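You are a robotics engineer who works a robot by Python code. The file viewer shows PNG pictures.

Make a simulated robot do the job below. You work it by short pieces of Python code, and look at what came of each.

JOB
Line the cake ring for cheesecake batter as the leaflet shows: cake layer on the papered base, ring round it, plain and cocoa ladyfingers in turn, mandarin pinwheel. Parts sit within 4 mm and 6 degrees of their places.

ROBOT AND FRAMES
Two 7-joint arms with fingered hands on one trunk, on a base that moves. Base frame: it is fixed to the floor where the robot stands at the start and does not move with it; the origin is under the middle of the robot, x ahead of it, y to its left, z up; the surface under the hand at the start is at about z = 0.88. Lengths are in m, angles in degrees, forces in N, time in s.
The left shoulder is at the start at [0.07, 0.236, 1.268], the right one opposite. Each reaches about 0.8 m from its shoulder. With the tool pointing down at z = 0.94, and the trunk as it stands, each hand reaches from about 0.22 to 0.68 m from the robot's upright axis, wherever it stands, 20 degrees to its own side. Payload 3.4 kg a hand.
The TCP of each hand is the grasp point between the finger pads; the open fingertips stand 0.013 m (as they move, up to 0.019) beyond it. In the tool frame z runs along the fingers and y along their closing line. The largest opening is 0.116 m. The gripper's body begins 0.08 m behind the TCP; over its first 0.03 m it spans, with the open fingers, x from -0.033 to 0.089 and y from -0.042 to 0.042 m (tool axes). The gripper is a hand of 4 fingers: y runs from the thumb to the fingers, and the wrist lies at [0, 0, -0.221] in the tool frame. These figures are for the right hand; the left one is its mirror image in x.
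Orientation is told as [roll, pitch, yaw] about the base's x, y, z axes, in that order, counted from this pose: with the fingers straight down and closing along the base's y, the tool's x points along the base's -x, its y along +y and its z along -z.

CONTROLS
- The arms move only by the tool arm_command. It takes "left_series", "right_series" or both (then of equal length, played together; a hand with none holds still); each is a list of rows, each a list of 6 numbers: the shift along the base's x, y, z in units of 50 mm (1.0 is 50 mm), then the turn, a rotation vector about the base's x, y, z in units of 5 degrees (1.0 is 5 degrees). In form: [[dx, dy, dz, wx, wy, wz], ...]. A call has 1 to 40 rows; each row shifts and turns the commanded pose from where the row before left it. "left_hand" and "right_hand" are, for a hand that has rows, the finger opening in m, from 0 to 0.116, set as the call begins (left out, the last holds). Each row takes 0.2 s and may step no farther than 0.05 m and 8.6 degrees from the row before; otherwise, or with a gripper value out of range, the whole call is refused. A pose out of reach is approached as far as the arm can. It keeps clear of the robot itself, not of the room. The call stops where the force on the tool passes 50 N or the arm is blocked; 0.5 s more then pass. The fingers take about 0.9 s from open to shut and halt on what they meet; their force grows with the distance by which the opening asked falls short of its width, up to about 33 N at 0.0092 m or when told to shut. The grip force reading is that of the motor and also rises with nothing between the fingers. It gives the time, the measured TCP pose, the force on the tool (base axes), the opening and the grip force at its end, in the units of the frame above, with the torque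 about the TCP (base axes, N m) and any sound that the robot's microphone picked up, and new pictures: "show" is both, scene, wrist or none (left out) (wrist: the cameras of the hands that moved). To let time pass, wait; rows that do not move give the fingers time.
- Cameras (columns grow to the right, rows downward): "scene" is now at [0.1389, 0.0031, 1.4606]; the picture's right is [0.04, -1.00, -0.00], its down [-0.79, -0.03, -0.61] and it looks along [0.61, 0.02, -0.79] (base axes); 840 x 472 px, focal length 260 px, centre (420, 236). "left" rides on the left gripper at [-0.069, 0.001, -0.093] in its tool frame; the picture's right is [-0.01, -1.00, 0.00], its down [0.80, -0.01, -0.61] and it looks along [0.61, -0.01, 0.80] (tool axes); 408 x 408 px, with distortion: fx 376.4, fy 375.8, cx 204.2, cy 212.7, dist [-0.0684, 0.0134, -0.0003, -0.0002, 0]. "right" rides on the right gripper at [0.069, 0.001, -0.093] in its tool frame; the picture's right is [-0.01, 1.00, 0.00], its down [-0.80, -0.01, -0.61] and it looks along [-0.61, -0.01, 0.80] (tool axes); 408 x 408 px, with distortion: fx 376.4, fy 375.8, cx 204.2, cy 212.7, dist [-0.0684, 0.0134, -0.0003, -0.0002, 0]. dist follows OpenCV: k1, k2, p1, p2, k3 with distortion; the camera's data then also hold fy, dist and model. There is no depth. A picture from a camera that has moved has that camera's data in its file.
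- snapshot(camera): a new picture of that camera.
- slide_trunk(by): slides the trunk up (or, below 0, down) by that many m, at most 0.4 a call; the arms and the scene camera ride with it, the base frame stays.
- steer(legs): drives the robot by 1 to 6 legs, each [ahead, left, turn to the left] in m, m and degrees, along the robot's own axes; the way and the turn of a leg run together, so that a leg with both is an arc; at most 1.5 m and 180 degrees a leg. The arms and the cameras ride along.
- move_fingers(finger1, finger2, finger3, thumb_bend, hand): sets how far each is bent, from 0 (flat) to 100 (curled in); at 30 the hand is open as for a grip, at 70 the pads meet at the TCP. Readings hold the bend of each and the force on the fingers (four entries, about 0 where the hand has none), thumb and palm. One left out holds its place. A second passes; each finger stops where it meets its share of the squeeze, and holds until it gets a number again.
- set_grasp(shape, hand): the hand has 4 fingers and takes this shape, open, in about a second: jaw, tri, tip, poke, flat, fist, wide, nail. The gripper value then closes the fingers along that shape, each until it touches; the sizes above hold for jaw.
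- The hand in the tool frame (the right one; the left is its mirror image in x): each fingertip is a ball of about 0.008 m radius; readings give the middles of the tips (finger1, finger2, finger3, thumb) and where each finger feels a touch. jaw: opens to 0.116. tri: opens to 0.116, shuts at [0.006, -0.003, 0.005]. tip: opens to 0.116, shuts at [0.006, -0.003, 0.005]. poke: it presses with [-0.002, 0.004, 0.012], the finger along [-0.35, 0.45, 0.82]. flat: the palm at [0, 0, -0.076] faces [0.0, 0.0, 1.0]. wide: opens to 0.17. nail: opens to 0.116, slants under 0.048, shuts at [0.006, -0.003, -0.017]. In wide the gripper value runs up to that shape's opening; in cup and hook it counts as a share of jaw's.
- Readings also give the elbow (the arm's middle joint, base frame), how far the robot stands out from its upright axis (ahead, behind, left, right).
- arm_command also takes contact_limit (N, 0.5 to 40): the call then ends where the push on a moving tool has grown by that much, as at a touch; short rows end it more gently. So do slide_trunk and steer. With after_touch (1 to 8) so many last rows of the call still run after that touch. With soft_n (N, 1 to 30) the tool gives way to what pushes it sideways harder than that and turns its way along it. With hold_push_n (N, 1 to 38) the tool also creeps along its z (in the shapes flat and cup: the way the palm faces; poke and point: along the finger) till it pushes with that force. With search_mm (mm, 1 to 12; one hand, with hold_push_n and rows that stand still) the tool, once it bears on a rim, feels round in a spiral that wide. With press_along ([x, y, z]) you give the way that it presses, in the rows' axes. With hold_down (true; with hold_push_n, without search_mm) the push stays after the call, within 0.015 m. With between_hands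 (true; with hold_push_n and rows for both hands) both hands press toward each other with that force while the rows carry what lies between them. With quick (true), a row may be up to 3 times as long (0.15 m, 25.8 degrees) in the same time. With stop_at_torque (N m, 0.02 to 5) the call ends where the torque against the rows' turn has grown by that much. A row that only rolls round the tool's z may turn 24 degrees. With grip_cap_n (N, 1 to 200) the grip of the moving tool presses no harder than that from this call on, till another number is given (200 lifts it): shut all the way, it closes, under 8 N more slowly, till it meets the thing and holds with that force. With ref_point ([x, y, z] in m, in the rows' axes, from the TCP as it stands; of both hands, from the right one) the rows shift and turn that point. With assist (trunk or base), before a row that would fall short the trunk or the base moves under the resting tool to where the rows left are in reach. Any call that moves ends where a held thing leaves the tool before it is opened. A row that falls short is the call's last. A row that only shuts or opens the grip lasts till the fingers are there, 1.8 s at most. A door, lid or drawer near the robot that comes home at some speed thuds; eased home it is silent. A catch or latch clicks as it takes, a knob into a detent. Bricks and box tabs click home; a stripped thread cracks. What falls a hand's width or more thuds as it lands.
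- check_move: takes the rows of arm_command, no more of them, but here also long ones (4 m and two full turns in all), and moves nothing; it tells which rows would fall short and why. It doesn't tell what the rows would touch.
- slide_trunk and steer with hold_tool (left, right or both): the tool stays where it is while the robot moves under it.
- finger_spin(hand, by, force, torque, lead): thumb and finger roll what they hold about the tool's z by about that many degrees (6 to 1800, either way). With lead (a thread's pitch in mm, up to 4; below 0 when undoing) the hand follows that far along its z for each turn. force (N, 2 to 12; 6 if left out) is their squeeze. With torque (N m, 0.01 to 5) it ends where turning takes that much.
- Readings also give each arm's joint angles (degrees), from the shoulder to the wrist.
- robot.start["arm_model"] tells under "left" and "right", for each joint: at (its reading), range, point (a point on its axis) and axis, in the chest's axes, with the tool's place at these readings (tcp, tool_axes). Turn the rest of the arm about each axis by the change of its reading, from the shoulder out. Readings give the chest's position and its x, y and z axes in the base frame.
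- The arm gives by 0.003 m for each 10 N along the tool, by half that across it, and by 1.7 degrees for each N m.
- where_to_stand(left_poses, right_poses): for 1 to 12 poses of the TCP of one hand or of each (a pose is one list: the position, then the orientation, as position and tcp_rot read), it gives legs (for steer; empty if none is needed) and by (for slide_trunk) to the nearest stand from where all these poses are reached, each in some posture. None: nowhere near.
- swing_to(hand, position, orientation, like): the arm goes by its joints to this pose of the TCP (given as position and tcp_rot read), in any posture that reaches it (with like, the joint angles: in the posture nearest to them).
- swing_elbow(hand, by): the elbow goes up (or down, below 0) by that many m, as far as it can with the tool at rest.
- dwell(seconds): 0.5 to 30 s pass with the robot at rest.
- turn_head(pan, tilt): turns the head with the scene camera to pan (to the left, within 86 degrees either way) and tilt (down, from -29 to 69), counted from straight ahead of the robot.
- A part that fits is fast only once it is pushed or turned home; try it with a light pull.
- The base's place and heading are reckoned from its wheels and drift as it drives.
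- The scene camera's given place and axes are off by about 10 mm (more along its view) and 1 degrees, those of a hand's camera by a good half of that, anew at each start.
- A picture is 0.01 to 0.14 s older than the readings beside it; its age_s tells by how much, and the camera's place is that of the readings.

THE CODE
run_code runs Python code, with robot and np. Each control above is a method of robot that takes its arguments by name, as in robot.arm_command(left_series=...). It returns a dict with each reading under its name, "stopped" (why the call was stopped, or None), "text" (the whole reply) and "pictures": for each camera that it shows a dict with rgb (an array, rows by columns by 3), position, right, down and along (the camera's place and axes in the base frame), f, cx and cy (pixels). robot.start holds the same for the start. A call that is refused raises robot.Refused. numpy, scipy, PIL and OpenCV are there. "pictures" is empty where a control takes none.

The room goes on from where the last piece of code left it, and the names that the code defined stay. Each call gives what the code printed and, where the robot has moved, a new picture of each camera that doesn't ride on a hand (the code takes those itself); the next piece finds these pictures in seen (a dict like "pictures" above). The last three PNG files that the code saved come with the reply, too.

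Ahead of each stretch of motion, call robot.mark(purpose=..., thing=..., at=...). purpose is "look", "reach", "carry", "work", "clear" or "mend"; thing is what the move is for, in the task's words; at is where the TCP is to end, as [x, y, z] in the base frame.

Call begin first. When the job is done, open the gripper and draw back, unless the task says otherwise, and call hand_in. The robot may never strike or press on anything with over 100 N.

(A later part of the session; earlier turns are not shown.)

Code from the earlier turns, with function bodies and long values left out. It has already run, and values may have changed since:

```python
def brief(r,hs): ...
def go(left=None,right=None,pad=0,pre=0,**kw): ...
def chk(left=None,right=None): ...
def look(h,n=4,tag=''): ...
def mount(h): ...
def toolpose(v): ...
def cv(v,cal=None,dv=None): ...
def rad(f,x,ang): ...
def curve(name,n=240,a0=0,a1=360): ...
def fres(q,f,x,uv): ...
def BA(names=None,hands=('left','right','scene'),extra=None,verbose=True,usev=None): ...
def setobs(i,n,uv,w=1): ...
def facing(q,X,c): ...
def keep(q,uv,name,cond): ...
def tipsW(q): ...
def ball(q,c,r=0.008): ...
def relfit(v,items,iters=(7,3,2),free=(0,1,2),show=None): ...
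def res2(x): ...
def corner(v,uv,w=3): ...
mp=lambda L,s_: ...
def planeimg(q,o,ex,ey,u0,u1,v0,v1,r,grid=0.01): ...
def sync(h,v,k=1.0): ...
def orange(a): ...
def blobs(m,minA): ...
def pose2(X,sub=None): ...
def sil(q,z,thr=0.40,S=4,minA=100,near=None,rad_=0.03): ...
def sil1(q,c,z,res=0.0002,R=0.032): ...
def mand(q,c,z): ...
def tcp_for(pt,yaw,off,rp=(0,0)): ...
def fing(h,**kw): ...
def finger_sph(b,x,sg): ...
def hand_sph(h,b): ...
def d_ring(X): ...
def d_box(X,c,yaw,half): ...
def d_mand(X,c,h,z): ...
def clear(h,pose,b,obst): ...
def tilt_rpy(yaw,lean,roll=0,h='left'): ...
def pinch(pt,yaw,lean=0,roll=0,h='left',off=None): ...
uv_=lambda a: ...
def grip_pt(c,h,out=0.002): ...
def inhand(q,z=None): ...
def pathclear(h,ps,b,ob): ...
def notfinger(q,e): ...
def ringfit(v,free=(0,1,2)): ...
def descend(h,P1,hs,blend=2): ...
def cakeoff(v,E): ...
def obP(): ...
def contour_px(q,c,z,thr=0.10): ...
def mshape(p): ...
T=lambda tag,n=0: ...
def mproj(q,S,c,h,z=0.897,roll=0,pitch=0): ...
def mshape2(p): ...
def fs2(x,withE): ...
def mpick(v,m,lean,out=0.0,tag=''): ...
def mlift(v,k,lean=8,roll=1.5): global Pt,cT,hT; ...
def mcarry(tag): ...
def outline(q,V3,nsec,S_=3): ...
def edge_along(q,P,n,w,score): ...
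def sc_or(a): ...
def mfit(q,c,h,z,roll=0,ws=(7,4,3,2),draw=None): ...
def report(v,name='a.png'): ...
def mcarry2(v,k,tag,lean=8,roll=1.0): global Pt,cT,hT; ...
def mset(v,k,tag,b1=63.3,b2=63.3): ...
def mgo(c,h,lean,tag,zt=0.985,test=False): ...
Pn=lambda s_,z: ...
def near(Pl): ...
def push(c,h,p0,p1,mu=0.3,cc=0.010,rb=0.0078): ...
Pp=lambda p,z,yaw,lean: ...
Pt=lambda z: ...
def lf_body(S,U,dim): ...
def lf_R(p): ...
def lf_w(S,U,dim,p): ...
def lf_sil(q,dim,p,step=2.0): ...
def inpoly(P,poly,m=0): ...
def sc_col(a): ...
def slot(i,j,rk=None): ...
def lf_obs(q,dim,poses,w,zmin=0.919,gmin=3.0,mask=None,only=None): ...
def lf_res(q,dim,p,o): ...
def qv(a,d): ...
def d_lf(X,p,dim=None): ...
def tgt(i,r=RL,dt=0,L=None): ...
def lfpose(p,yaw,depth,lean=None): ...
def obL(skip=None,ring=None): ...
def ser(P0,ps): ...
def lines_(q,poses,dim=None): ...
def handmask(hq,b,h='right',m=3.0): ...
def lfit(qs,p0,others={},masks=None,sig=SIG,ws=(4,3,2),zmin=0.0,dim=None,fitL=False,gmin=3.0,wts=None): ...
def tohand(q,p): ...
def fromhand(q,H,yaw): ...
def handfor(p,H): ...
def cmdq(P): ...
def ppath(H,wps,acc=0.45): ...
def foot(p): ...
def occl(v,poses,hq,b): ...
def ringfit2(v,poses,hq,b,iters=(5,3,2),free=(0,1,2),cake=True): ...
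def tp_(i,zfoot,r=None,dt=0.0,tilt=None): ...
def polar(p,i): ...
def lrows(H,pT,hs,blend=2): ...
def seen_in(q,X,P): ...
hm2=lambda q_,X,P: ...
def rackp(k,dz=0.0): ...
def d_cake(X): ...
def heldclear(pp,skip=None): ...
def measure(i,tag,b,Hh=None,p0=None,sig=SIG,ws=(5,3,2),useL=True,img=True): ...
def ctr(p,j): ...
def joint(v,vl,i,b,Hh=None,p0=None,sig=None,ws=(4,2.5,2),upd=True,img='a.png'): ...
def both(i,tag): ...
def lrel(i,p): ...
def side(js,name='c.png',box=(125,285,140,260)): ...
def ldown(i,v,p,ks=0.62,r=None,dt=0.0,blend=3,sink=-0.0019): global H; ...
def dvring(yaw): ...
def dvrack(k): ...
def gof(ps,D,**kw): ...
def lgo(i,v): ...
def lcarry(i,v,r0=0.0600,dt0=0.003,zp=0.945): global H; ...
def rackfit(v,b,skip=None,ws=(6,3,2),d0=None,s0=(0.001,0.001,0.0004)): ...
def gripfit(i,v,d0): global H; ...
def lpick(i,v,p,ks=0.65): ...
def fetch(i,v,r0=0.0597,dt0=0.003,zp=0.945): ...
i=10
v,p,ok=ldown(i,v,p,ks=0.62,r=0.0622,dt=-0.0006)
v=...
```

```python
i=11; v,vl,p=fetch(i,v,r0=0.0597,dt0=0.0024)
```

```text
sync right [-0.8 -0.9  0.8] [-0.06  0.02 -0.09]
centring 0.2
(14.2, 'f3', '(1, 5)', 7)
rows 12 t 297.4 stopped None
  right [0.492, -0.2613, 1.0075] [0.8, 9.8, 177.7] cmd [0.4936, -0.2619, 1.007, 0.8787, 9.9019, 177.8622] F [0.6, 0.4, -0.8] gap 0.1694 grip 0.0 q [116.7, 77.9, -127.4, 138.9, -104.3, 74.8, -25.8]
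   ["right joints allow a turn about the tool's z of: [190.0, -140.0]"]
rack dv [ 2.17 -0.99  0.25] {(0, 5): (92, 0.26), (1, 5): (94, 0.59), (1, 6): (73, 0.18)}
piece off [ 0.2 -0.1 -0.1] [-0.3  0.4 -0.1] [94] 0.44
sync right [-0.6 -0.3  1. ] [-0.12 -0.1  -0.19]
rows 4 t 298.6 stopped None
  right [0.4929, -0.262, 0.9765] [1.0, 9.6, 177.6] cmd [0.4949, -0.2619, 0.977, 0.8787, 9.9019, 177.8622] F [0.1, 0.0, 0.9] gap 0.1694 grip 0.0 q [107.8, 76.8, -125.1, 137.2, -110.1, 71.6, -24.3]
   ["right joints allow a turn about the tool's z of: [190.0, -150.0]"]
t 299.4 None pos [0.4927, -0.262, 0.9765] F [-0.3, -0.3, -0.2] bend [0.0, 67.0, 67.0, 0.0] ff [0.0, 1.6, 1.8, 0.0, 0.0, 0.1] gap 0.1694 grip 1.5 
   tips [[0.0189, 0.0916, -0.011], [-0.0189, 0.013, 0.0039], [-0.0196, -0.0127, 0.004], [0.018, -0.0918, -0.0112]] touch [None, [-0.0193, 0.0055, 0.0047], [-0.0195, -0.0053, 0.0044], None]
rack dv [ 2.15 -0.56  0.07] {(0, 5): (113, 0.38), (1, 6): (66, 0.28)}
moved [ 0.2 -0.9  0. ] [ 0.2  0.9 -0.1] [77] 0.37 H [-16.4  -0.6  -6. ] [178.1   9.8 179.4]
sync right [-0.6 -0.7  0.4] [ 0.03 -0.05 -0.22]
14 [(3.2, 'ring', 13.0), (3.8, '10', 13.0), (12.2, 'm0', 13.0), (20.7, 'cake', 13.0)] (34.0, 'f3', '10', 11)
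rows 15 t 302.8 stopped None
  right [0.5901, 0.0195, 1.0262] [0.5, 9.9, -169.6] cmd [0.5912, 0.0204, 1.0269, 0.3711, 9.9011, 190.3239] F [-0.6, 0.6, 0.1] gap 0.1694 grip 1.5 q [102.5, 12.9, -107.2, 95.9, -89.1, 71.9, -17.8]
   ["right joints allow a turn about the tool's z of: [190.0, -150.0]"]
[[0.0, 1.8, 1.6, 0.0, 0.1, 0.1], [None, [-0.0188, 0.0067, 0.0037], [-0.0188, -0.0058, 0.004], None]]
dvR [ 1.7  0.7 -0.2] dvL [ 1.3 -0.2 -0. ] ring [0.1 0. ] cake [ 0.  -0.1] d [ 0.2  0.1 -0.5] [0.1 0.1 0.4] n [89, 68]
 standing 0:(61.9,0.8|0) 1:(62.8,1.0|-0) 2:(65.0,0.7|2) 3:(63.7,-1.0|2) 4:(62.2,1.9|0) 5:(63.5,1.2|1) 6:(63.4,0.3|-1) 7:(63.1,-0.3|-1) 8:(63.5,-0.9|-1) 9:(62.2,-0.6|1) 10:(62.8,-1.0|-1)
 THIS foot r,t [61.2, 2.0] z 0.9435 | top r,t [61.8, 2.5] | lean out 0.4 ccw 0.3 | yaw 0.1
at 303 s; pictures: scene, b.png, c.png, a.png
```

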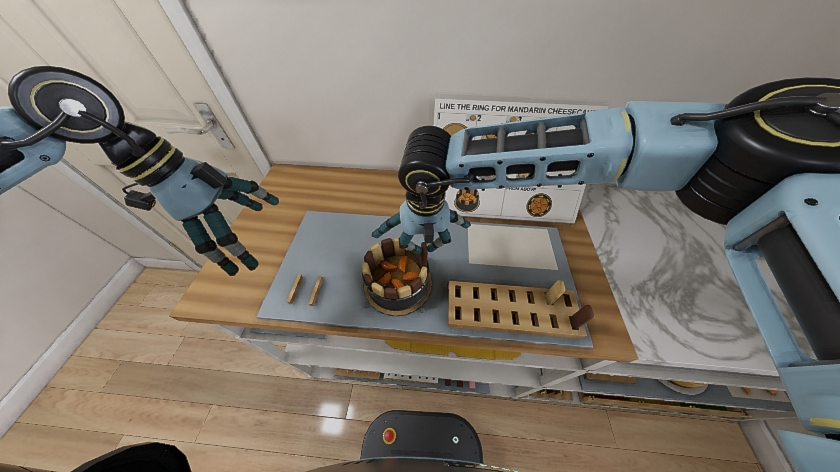

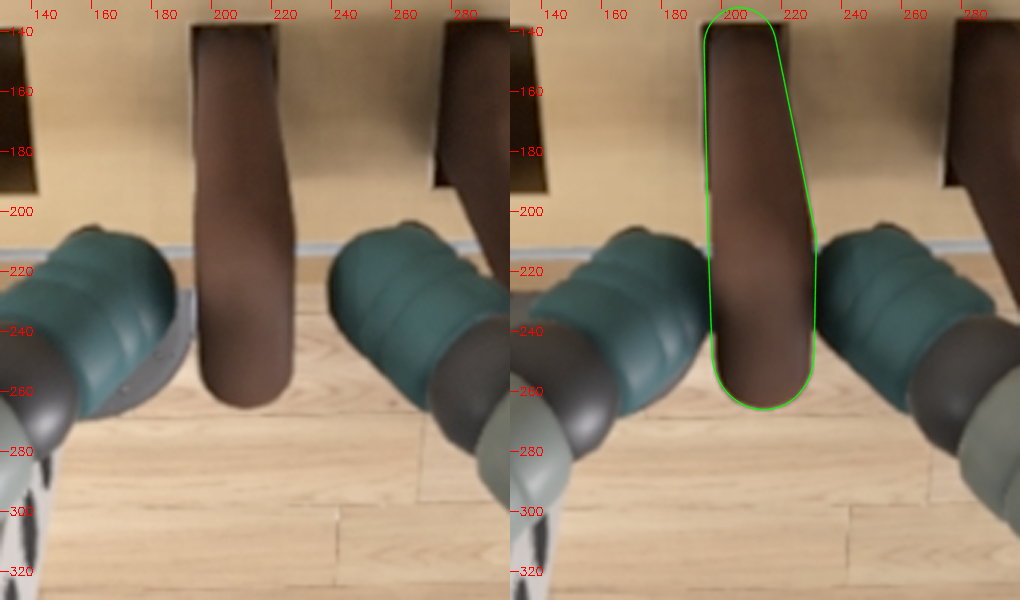

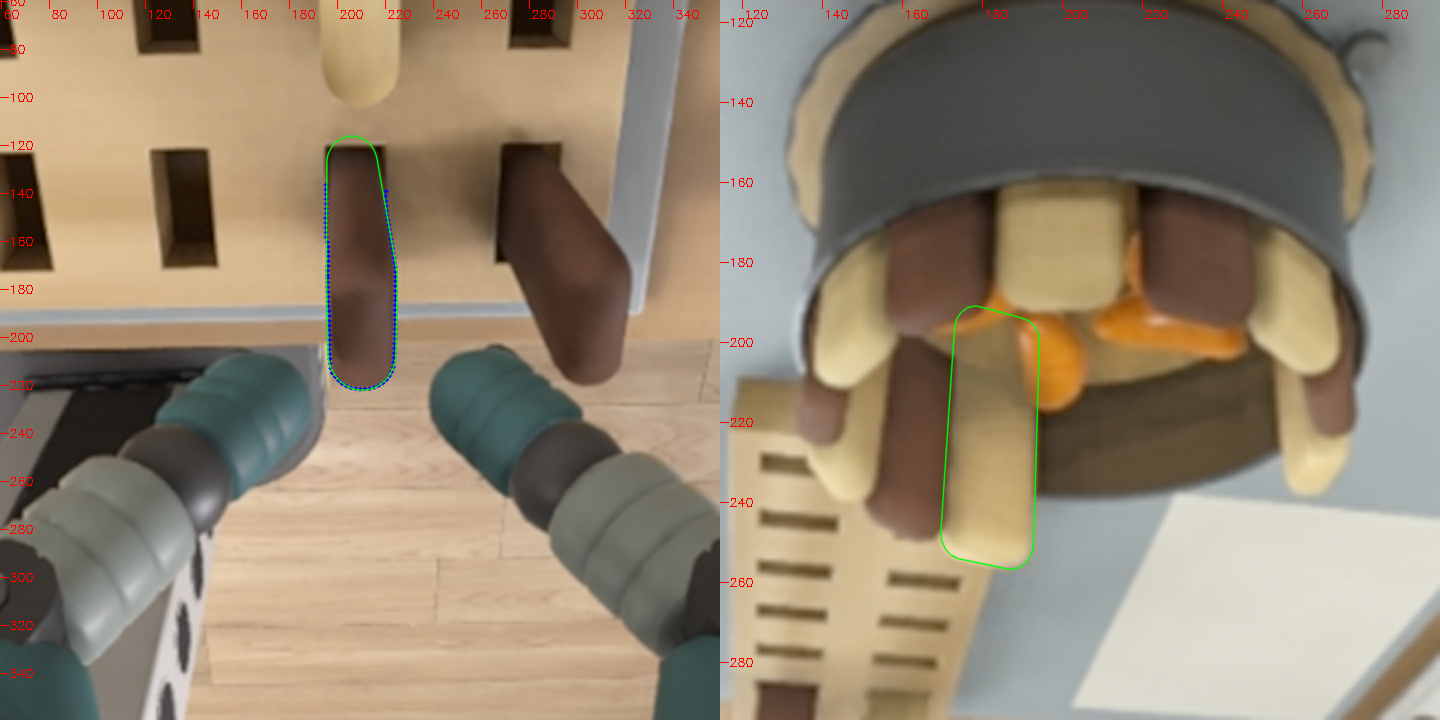

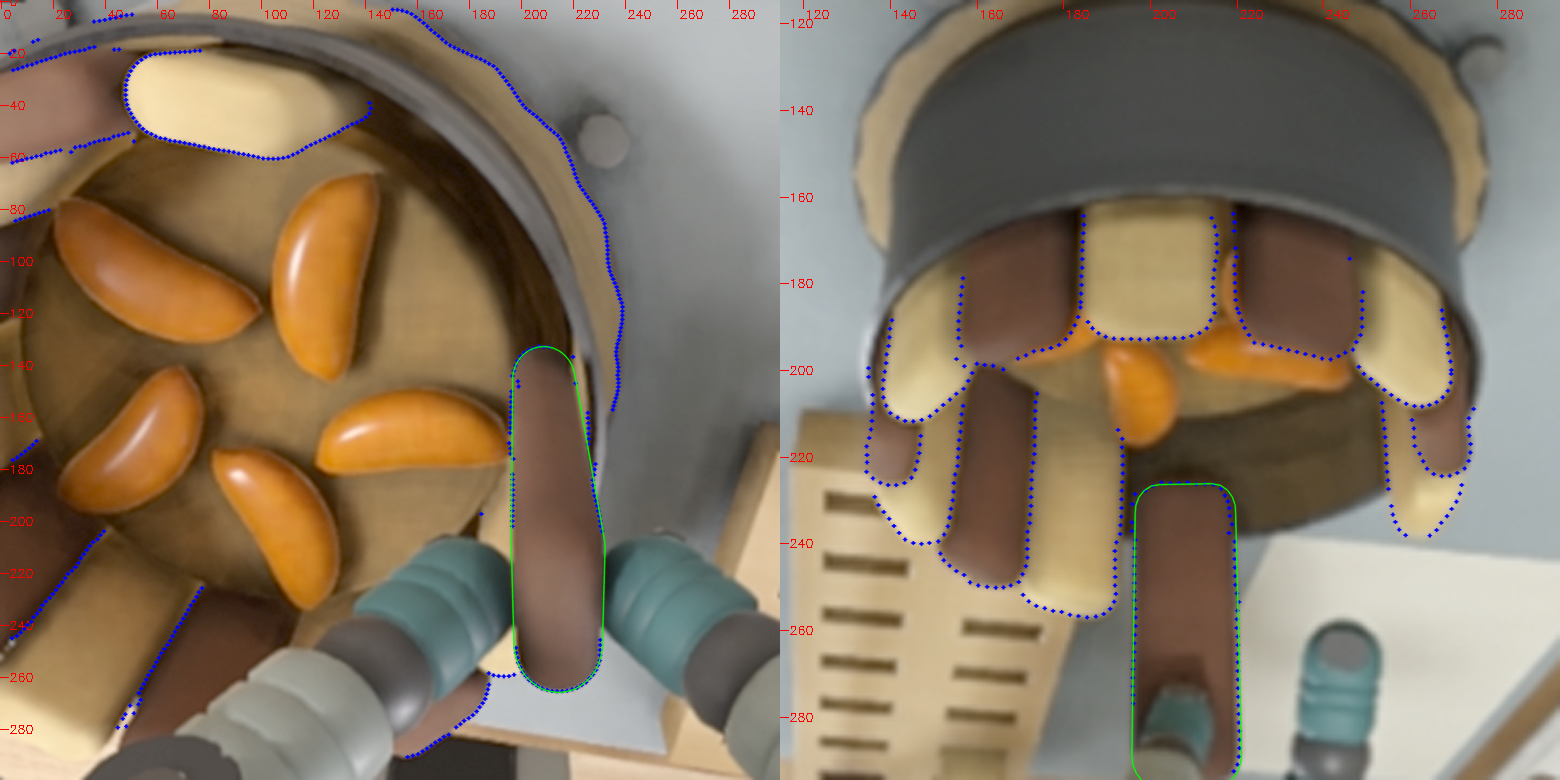

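```python
v,p,ok=ldown(i,v,p,ks=0.62,r=0.0624,dt=-0.0009)
if ok: v=lrel(i,p)
```

```text
H [-16.1  -0.5  -6. ] [179.   10.3 179.7]
sync right [ 0.2 -1.2 -1. ] [0.14 0.07 0.03]
rows 12 t 306.0 stopped stopped in row 12 (right hand): the force on the tool changed by as much as was asked; the commanded pose now lies on the row's line, as far along as the tool got
  right [0.5866, 0.0195, 0.9793] [0.2, 10.4, -169.8] cmd [0.5866, 0.0195, 0.9793, 0.2, 10.4, 190.2] F [-0.5, 0.0, 0.7] gap 0.1694 grip 2.2 q [98.3, 12.2, -110.7, 95.8, -94.4, 67.4, -15.4]
   ["right joints allow a turn about the tool's z of: [190.0, -150.0]", "stopped in row 12 (right hand): the force on the tool changed by as much as was asked; the commanded pose now lies on the row's line, as far along as the tool got"]
[[0.0, 2.0, 1.9, 0.1, 0.0, 0.0], [None, [-0.0189, 0.0059, 0.004], [-0.019, -0.0065, 0.0037], None]]
dvR [ 1.8 -0.3  0.2] dvL [ 1.2 -0.2  0. ] ring [-0.1 -0. ] cake [ 0. -0.] d [-0.  -0.3  0. ] [-0.9 -0.3  0.1] n [62, 23]
 standing 0:(62.1,0.6|0) 1:(62.9,1.0|-0) 2:(65.1,0.8|2) 3:(63.7,-1.1|2) 4:(62.2,1.8|0) 5:(63.5,1.2|1) 6:(63.3,0.3|-1) 7:(63.2,-0.2|-1) 8:(63.5,-0.9|-0) 9:(62.1,-0.8|0) 10:(62.6,-1.1|-0)
 THIS foot r,t [61.8, -0.8] z 0.8972 | top r,t [62.6, -0.9] | lean out 0.5 ccw -0.1 | yaw -0.8
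err [-0.6  0.1 -0.6] ok True
t 306.9 None pos [0.5866, 0.0193, 0.9792] F [0.3, -0.1, -0.1] bend [0.0, 64.0, 64.0, 0.0] ff [0.0, 0.0, 0.0, 0.0, 0.0, 0.0] gap 0.1694 grip 0.1 
   tips [[0.0189, 0.0916, -0.011], [-0.0191, 0.016, 0.0044], [-0.0178, -0.0175, 0.0038], [0.018, -0.0918, -0.0112]] touch None
lean search (np.float32(21.691381), np.float64(0.0))
dvR [ 1.9 -0.3  0.2] dvL [ 1.1 -0.2  0. ] ring [-0.1 -0. ] cake [ 0. -0.] d [ 0.1  0.1 -0. ] [-0.3 -0.1 -0. ] n [91, 23]
 standing 0:(62.1,0.5|0) 1:(62.9,1.0|-0) 2:(65.1,0.8|2) 3:(63.6,-1.1|2) 4:(62.3,1.9|0) 5:(63.5,1.2|1) 6:(63.3,0.4|-1) 7:(63.2,-0.1|-1) 8:(63.4,-0.8|-0) 9:(62.1,-0.9|0) 10:(62.6,-1.1|0)
 THIS foot r,t [62.1, -0.6] z 0.8978 | top r,t [61.9, -0.7] | lean out -0.1 ccw -0.0 | yaw -1.1
at 307 s; pictures: scene, b.png, c.png
```

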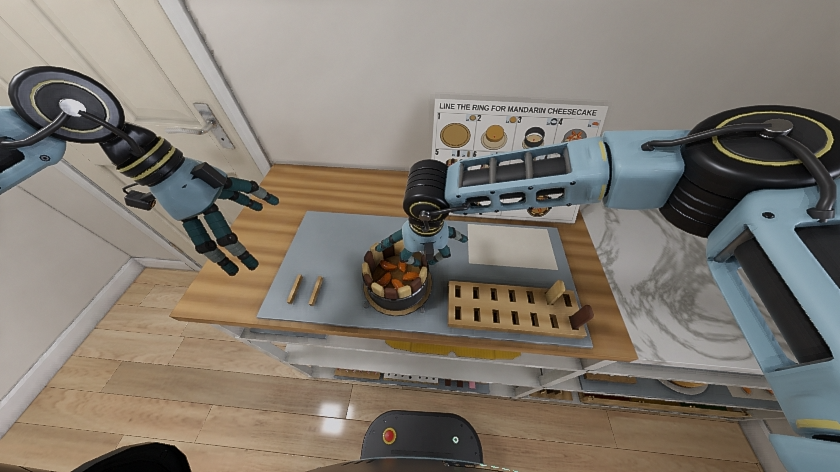

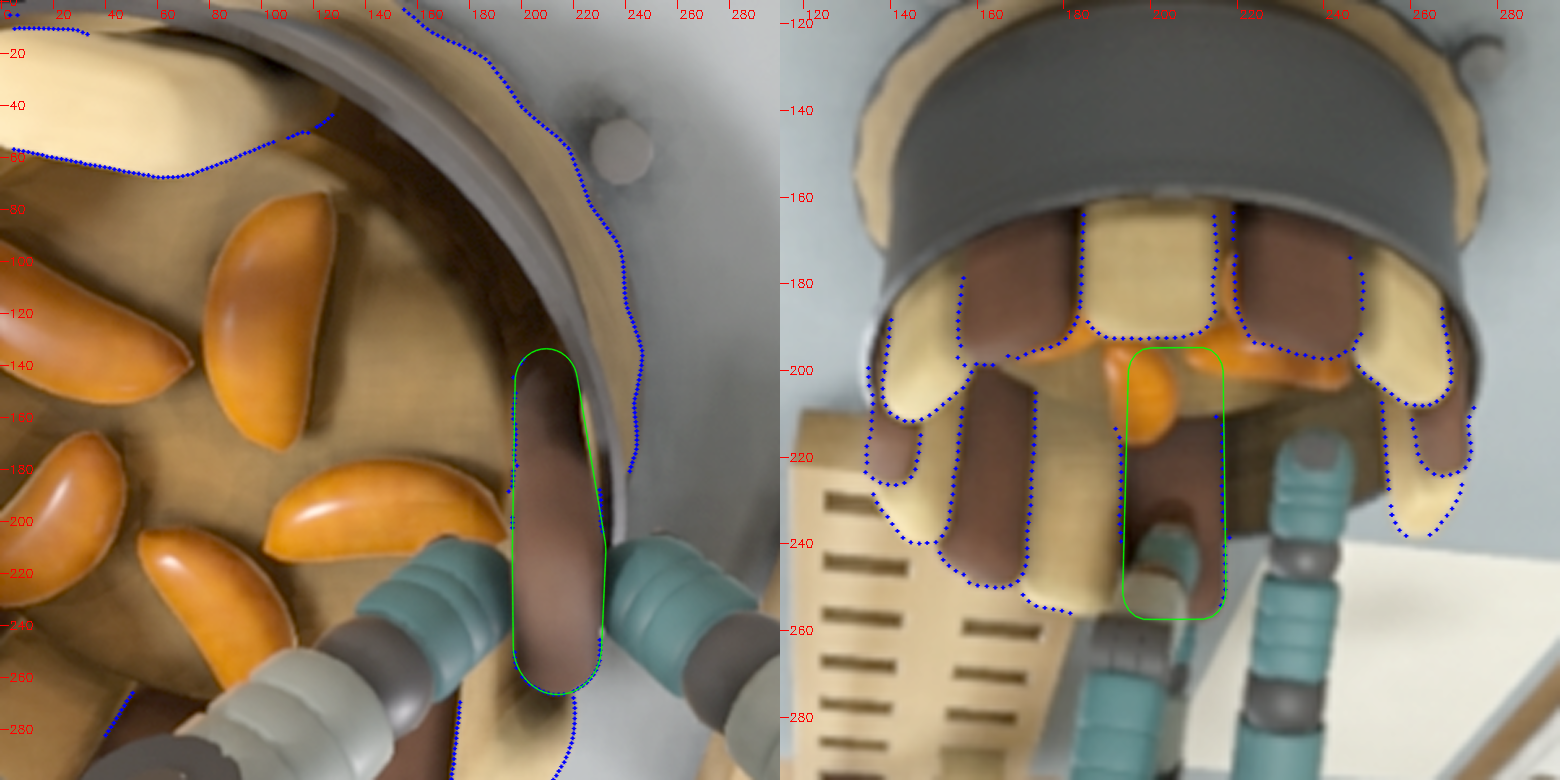

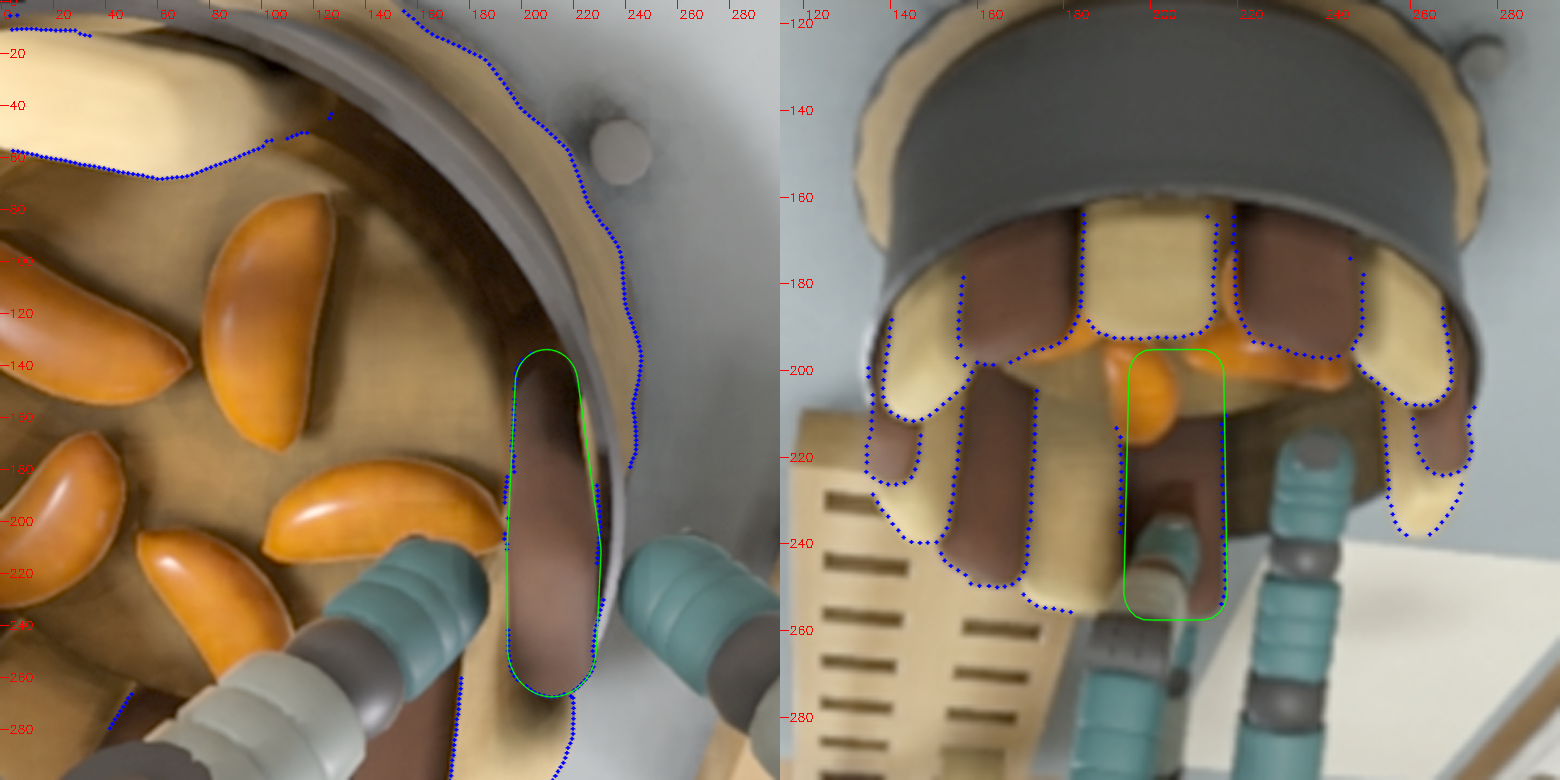

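```python
i=12; v,vl,p=fetch(i,v,r0=0.0600,dt0=0.0024)
```

```text
sync right [ 1.4 -1.   0.3] [-0.04  0.05  0.03]
centring -0.3
(14.2, 'f3', '(0, 5)', 7)
rows 12 t 309.7 stopped None
  right [0.5432, -0.2649, 1.0061] [1.0, 9.9, 178.0] cmd [0.544, -0.2629, 1.007, 0.8787, 9.9019, 177.8622] F [-0.4, 0.9, -0.7] gap 0.1694 grip 0.0 q [108.8, 71.1, -118.8, 127.9, -101.3, 73.3, -30.2]
   ["right joints allow a turn about the tool's z of: [200.0, -140.0]"]
rack dv [ 1.18 -0.39  0.22] {(0, 5): (84, 0.42), (1, 6): (26, 0.28)}
piece off [-0.1  0.1 -0. ] [ 0.1 -0.3  0. ] [85] 0.32
sync right [-1.9 -1.   0.1] [ 0.05 -0.03  0.11]
rows 4 t 310.9 stopped None
  right [0.5439, -0.2619, 0.9762] [1.1, 9.7, 177.9] cmd [0.5447, -0.2636, 0.977, 0.8787, 9.9019, 177.8622] F [0.2, 0.4, -0.6] gap 0.1694 grip 0.0 q [108.1, 68.6, -123.9, 126.3, -104.5, 68.5, -28.1]
   ["right joints allow a turn about the tool's z of: [200.0, -140.0]"]
t 311.7 None pos [0.5436, -0.2618, 0.976] F [-0.6, 0.4, -0.7] bend [0.0, 67.0, 67.0, 0.0] ff [0.1, 2.1, 2.0, 0.1, 0.1, 0.0] gap 0.1694 grip 2.1 
   tips [[0.0189, 0.0916, -0.011], [-0.0191, 0.0119, 0.0043], [-0.019, -0.0134, 0.004], [0.018, -0.0918, -0.0112]] touch [None, [-0.0188, 0.0061, 0.0035], [-0.0189, -0.0058, 0.0043], None]
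rack dv [ 1.42 -1.28  0.11] {(1, 6): (45, 0.22)}
moved [-0.5  0.7 -0. ] [ 0.3 -0.7  0. ] [77] 0.13 H [-16.7  -1.1  -7.2] [179.6   9.8 179.5]
sync right [-0.4  0.3 -0.7] [ 0.17 -0.13  0.06]
14 [(2.9, 'ring', 13.0), (3.6, '11', 13.0), (20.8, 'cake', 13.0), (22.2, 'm1', 13.0)] (33.1, 'f3', '11', 11)
rows 15 t 315.1 stopped None
  right [0.612, 0.0406, 1.0249] [0.3, 9.8, -144.0] cmd [0.6135, 0.0389, 1.0258, 0.3711, 9.9011, 216.0382] F [-0.5, -0.1, 0.2] gap 0.1694 grip 2.4 q [101.4, 10.5, -107.3, 87.9, -84.8, 68.1, -49.7]
   ["right joints allow a turn about the tool's z of: [220.0, -120.0]"]
[[0.1, 2.1, 2.2, 0.0, 0.0, 0.0], [None, [-0.0186, 0.0058, 0.0037], [-0.0187, -0.0057, 0.0045], None]]
dvR [ 2.1 -0.1  0.6] dvL [ 0.  -0.4 -0.4] ring [0. 0.] cake [ 0. -0.] d [-0.2  0.1 -0.4] [-0.2 -0.   0.1] n [98, 50]
 standing 0:(62.0,0.6|0) 1:(62.8,0.6|-0) 2:(64.9,0.7|1) 3:(63.5,-1.1|2) 4:(62.3,1.9|0) 5:(63.7,1.0|1) 6:(63.3,0.3|-1) 7:(63.1,-0.1|-1) 8:(63.5,-0.7|-0) 9:(61.9,-0.7|0) 10:(62.7,-1.2|0) 11:(61.8,-0.6|-1)
 THIS foot r,t [60.5, 3.0] z 0.9445 | top r,t [61.2, 3.2] | lean out 0.5 ccw 0.1 | yaw -0.3
at 315 s; pictures: scene, b.png, c.png, a.png
```

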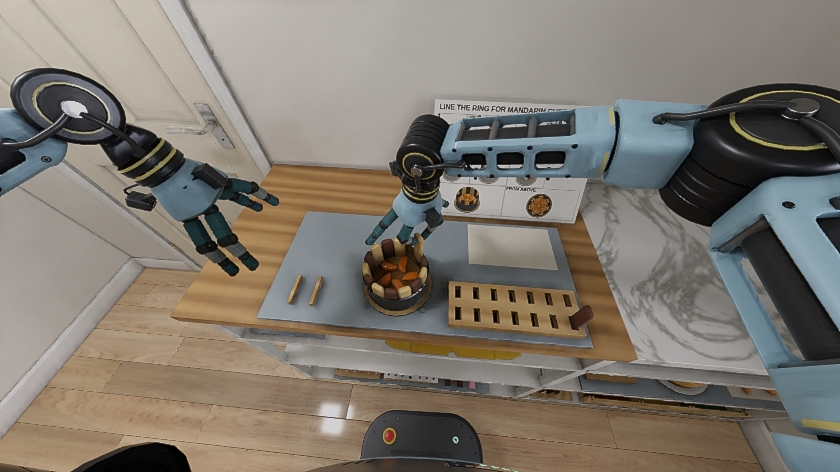

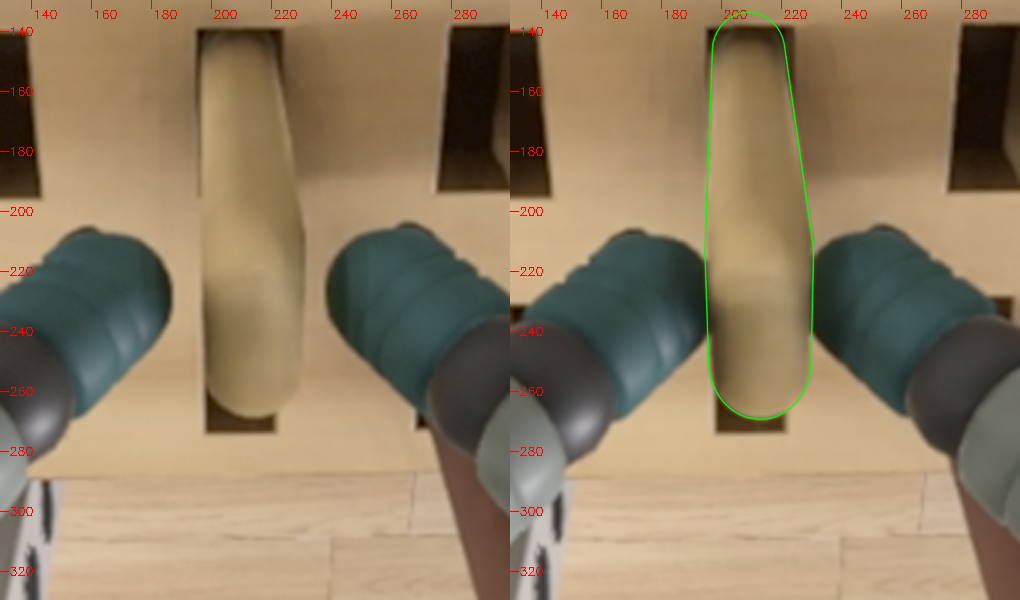

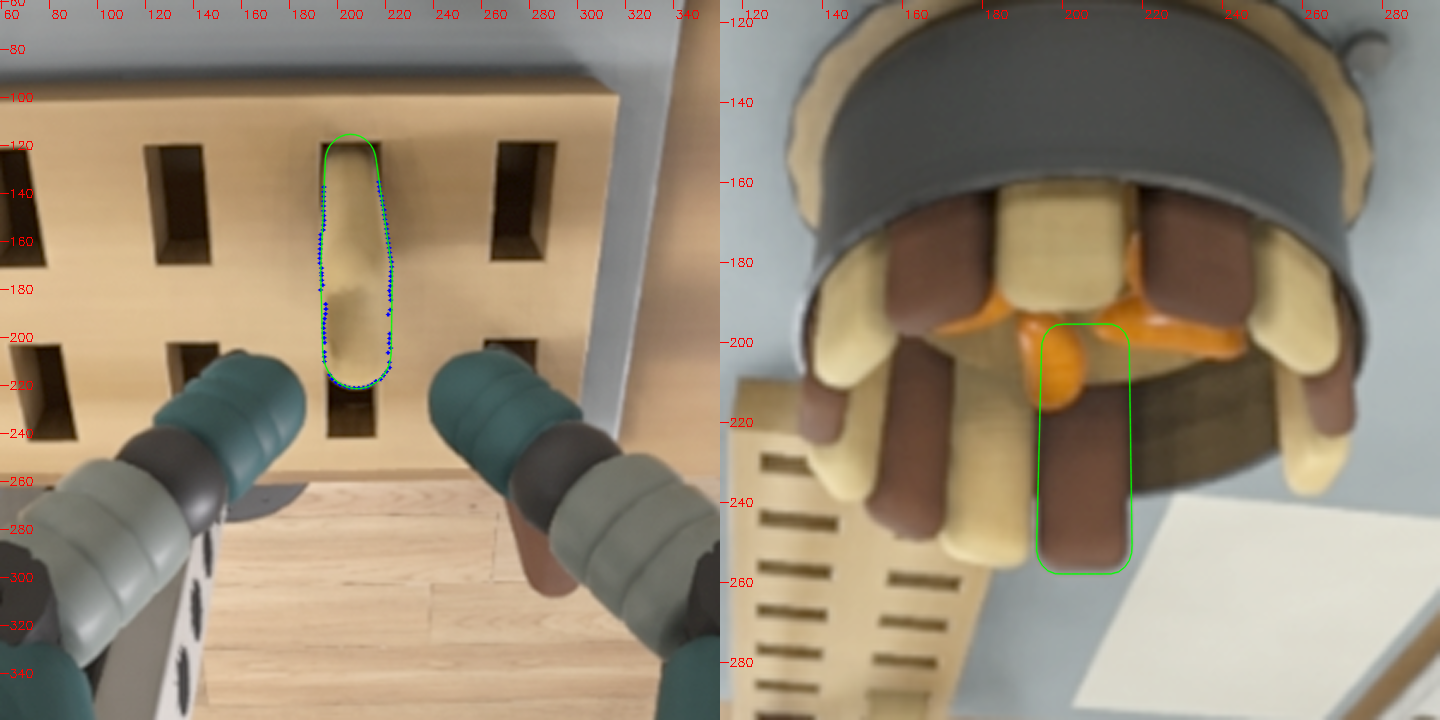

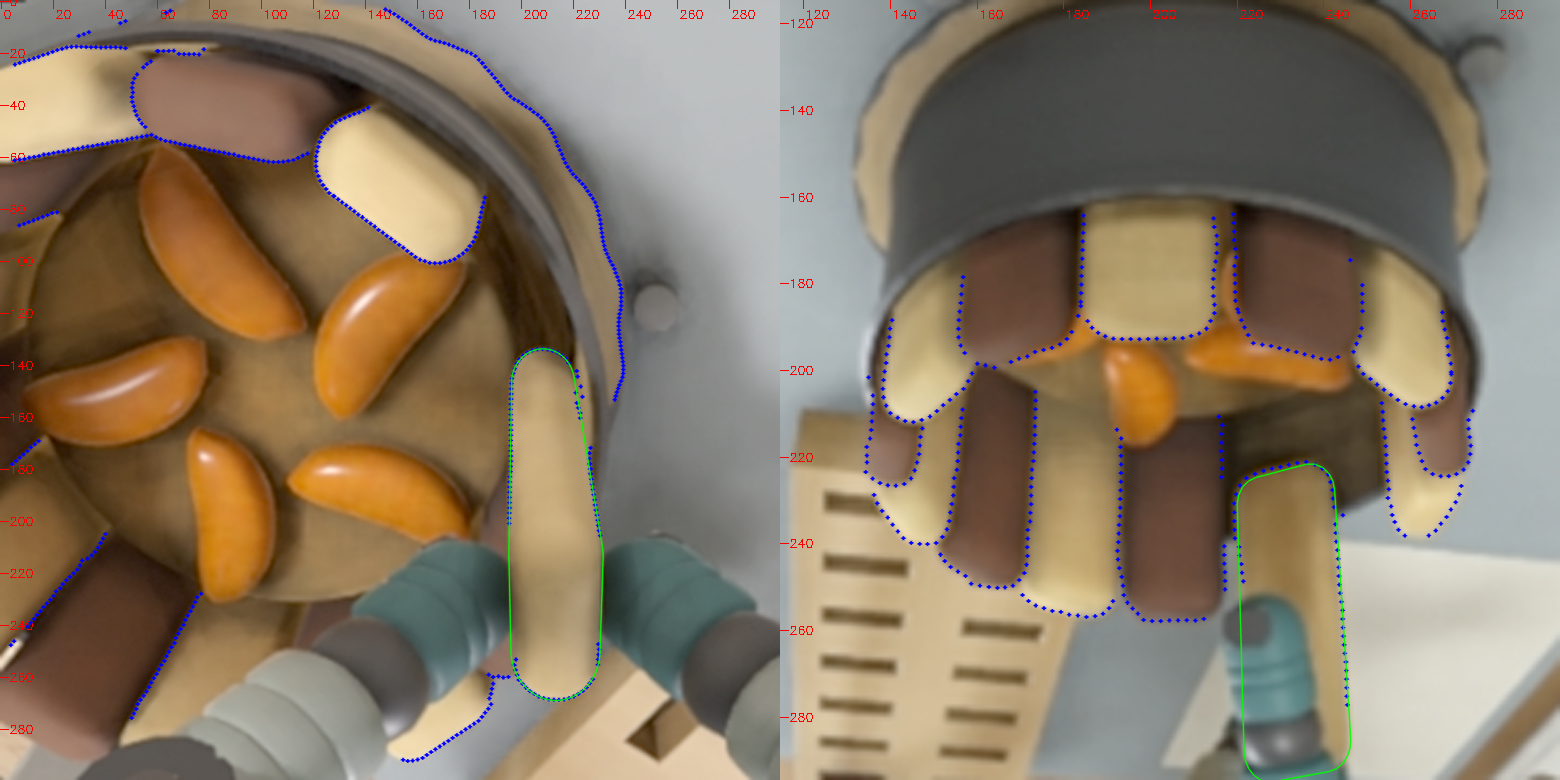

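```python
v,p,ok=ldown(i,v,p,ks=0.62,r=0.0626,dt=-0.0011)
if ok: v=lrel(i,p)
```

```text
H [-16.4  -0.9  -7.3] [ 179.2   10.  -180. ]
sync right [ 1.  -0.2 -0.1] [-0.05 -0.07 -0.12]
rows 12 t 318.3 stopped stopped in row 12 (right hand): the force on the tool changed by as much as was asked; the commanded pose now lies on the row's line, as far along as the tool got
  right [0.6116, 0.0355, 0.9789] [0.4, 9.6, -143.5] cmd [0.6116, 0.0355, 0.9789, 0.4, 9.6, 216.5] F [-0.5, 0.1, 0.7] gap 0.1694 grip 2.2 q [97.0, 10.0, -110.6, 87.2, -88.9, 63.8, -49.2]
   ["right joints allow a turn about the tool's z of: [220.0, -120.0]", "stopped in row 12 (right hand): the force on the tool changed by as much as was asked; the commanded pose now lies on the row's line, as far along as the tool got"]
[[0.0, 2.2, 2.1, 0.1, 0.1, 0.0], [None, [-0.0194, 0.0055, 0.0044], [-0.0188, -0.0058, 0.0037], None]]
dvR [2.4 0.6 0.5] dvL [-0.1 -0.4 -0.5] ring [ 0.  -0.1] cake [0. 0.] d [ 0.  -0.1  0.1] [0.5 0.8 0.1] n [70, 18]
 standing 0:(62.0,0.6|0) 1:(62.8,0.5|0) 2:(64.9,0.7|1) 3:(63.5,-1.0|2) 4:(62.2,2.0|0) 5:(63.6,1.0|1) 6:(63.2,0.4|-1) 7:(63.1,-0.1|-1) 8:(63.4,-0.7|0) 9:(61.8,-0.7|0) 10:(62.8,-1.4|-0) 11:(61.8,-0.5|-0)
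 THIS foot r,t [62.3, -0.9] z 0.8978 | top r,t [64.2, -0.3] | lean out 1.3 ccw 0.4 | yaw 0.7
err [-0.3  0.2  0. ] ok True
t 319.2 None pos [0.6116, 0.0354, 0.979] F [-0.6, 0.3, -0.8] bend [0.0, 64.0, 64.0, 0.0] ff [0.0, 0.0, 0.0, 0.1, 0.0, 0.0] gap 0.1694 grip 0.0 
   tips [[0.0189, 0.0916, -0.011], [-0.019, 0.0155, 0.0045], [-0.0186, -0.0168, 0.004], [0.018, -0.0918, -0.0112]] touch None
lean search (np.float32(25.0), np.float64(-0.25))
dvR [2.3 0.5 0.4] dvL [-0.1 -0.4 -0.5] ring [ 0.  -0.1] cake [ 0. -0.] d [ 0.3  0.5 -0. ] [-0.7  0.  -0. ] n [99, 16]
 standing 0:(62.0,0.5|0) 1:(62.8,0.5|0) 2:(64.9,0.7|2) 3:(63.5,-1.0|2) 4:(62.2,2.0|0) 5:(63.5,0.9|1) 6:(63.1,0.4|-2) 7:(63.1,-0.1|-0) 8:(63.3,-0.7|0) 9:(61.8,-0.6|0) 10:(62.8,-1.5|-0) 11:(61.8,-0.6|0)
 THIS foot r,t [62.6, -0.4] z 0.8978 | top r,t [62.3, -0.4] | lean out -0.2 ccw -0.0 | yaw -0.0
at 319 s; pictures: scene, b.png, c.png
```

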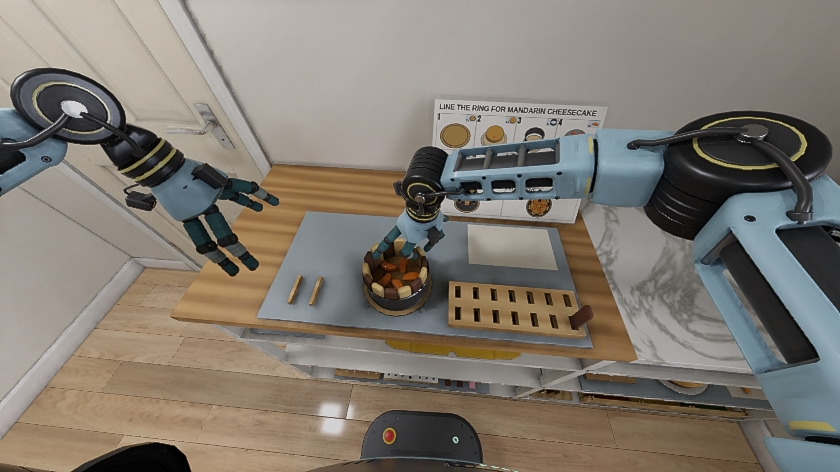

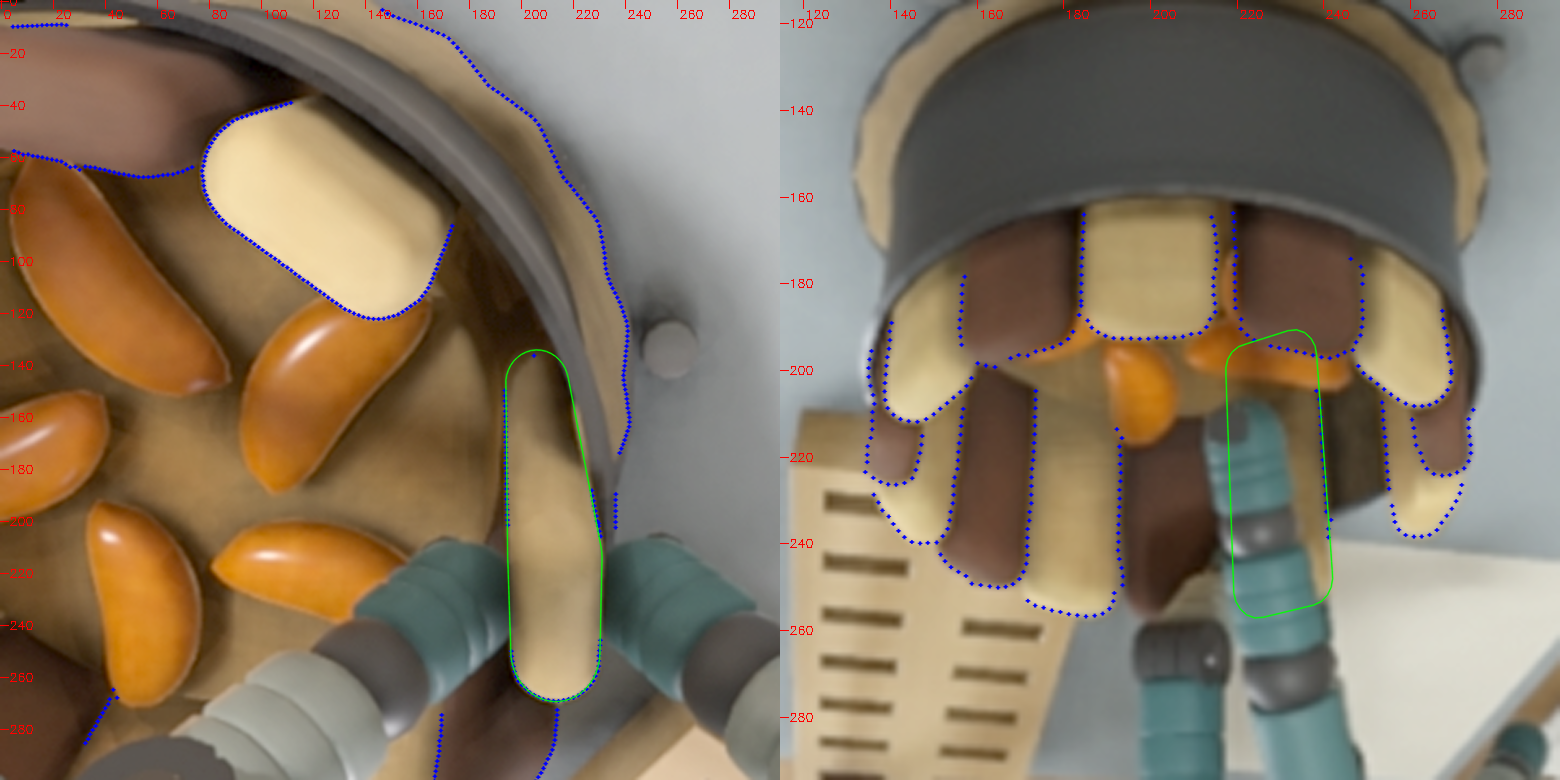

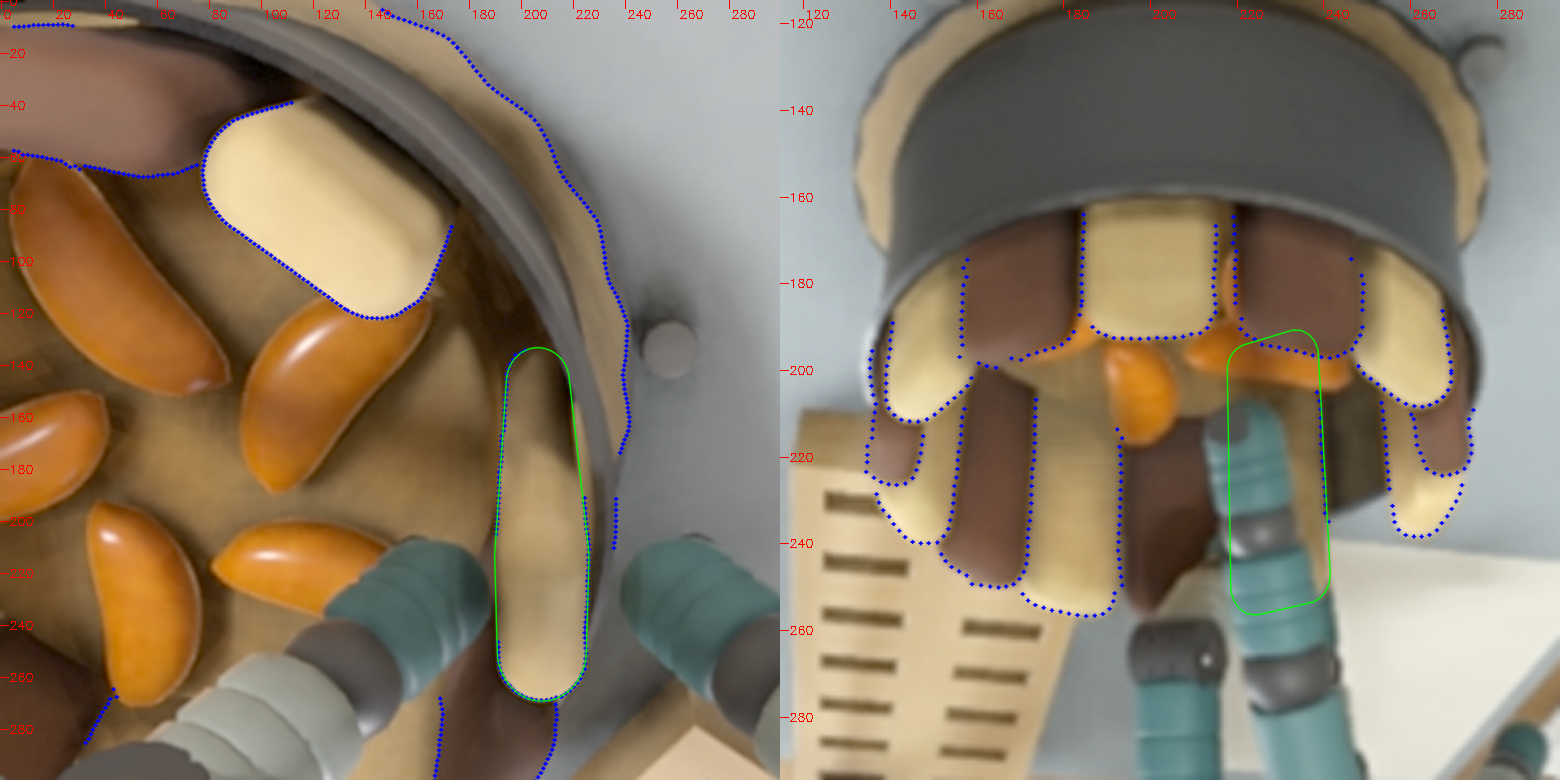

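```python
i=13; v,vl,p=fetch(i,v,r0=0.0622,dt0=0.0,zp=0.9905)
```

```text
sync right [ 0.9 -0.  -0.1] [-0.03  0.13 -0.15]
centring -1.9
(14.2, 'f3', '(1, 6)', 9)
rows 14 t 322.8 stopped None
  right [0.4918, -0.3026, 1.0075] [1.0, 10.2, 178.1] cmd [0.4922, -0.3008, 1.007, 0.8787, 9.9019, 177.8622] F [0.8, 0.5, 0.1] gap 0.1694 grip 0.0 q [114.6, 88.2, -124.7, 138.1, -106.1, 77.3, -36.4]
   ["right joints allow a turn about the tool's z of: [200.0, -130.0]"]
rack dv [ 1.39 -0.72  0.1 ] {(1, 6): (88, 0.52)}
piece off [-0.  -0.1 -0.1] [-0.1  0.4 -0.1] [87] 0.41
sync right [-1.4 -1.3  0.4] [0.09 0.27 0.15]
rows 4 t 324.1 stopped None
  right [0.4929, -0.2996, 0.9771] [1.0, 10.1, 178.1] cmd [0.4932, -0.302, 0.977, 0.8787, 9.9019, 177.8622] F [0.2, -0.5, 1.4] gap 0.1694 grip 0.0 q [110.2, 85.8, -127.1, 136.4, -110.7, 72.2, -34.2]
   ["right joints allow a turn about the tool's z of: [200.0, -130.0]"]
t 325.1 None pos [0.4929, -0.2998, 0.977] F [-0.4, 0.0, 0.2] bend [0.0, 67.0, 67.0, 0.0] ff [0.0, 2.1, 2.1, 0.0, 0.0, 0.0] gap 0.1694 grip 1.5 
   tips [[0.0189, 0.0916, -0.011], [-0.0189, 0.0126, 0.0042], [-0.0186, -0.0127, 0.0038], [0.018, -0.0918, -0.0112]] touch [None, [-0.0183, 0.0063, 0.0041], [-0.019, -0.0062, 0.0044], None]
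rack dv [ 1.39 -0.72  0.05] {}
moved [ 0.1  1.2 -0. ] [ 0.9 -1.   0. ] [77] 0.35 H [-17.   -1.1  -6.6] [179.8  10.1 179. ]
sync right [ 0.3  1.  -0. ] [0.09 0.27 0.18]
14 [(11.3, '0', 13.0), (11.3, '12', 13.0), (22.7, '11', 11.0), (33.2, '1', 13.0)] (74.8, 'f3', '0', 11)
rows 15 t 328.6 stopped None
  right [0.625, 0.0634, 1.073] [0.1, 9.8, -118.5] cmd [0.6263, 0.0615, 1.0719, 0.3711, 9.9011, 241.7525] F [-0.3, -0.4, 0.8] gap 0.1694 grip 2.1 q [100.7, 7.7, -99.3, 78.6, -79.7, 74.7, -81.7]
   ["right joints allow a turn about the tool's z of: [260.0, -90.0]"]
[[0.0, 2.1, 2.1, 0.0, 0.1, 0.0], [None, [-0.0186, 0.0056, 0.0035], [-0.0187, -0.0061, 0.0029], None]]
dvR [ 1.2  1.  -0.6] dvL [-0.4 -0.7 -1.1] ring [ 0.  -0.2] cake [ 0. -0.] d [ 0.1 -0.6 -0.2] [-0.3  0.3 -0.2] n [104, 69]
 standing 0:(61.9,0.5|0) 1:(62.7,0.6|0) 2:(65.0,0.9|1) 3:(63.9,-0.7|3) 4:(62.8,1.9|1) 5:(63.4,1.0|1) 6:(63.0,0.4|-2) 7:(63.3,0.3|-0) 8:(63.4,-0.5|0) 9:(61.8,-0.6|0) 10:(63.0,-1.4|-0) 11:(61.8,-0.6|0) 12:(62.2,-0.7|-0)
 THIS foot r,t [61.4, 0.3] z 0.9902 | top r,t [63.1, 0.1] | lean out 1.2 ccw -0.2 | yaw -0.6
at 329 s; pictures: scene, b.png, c.png, a.png
```

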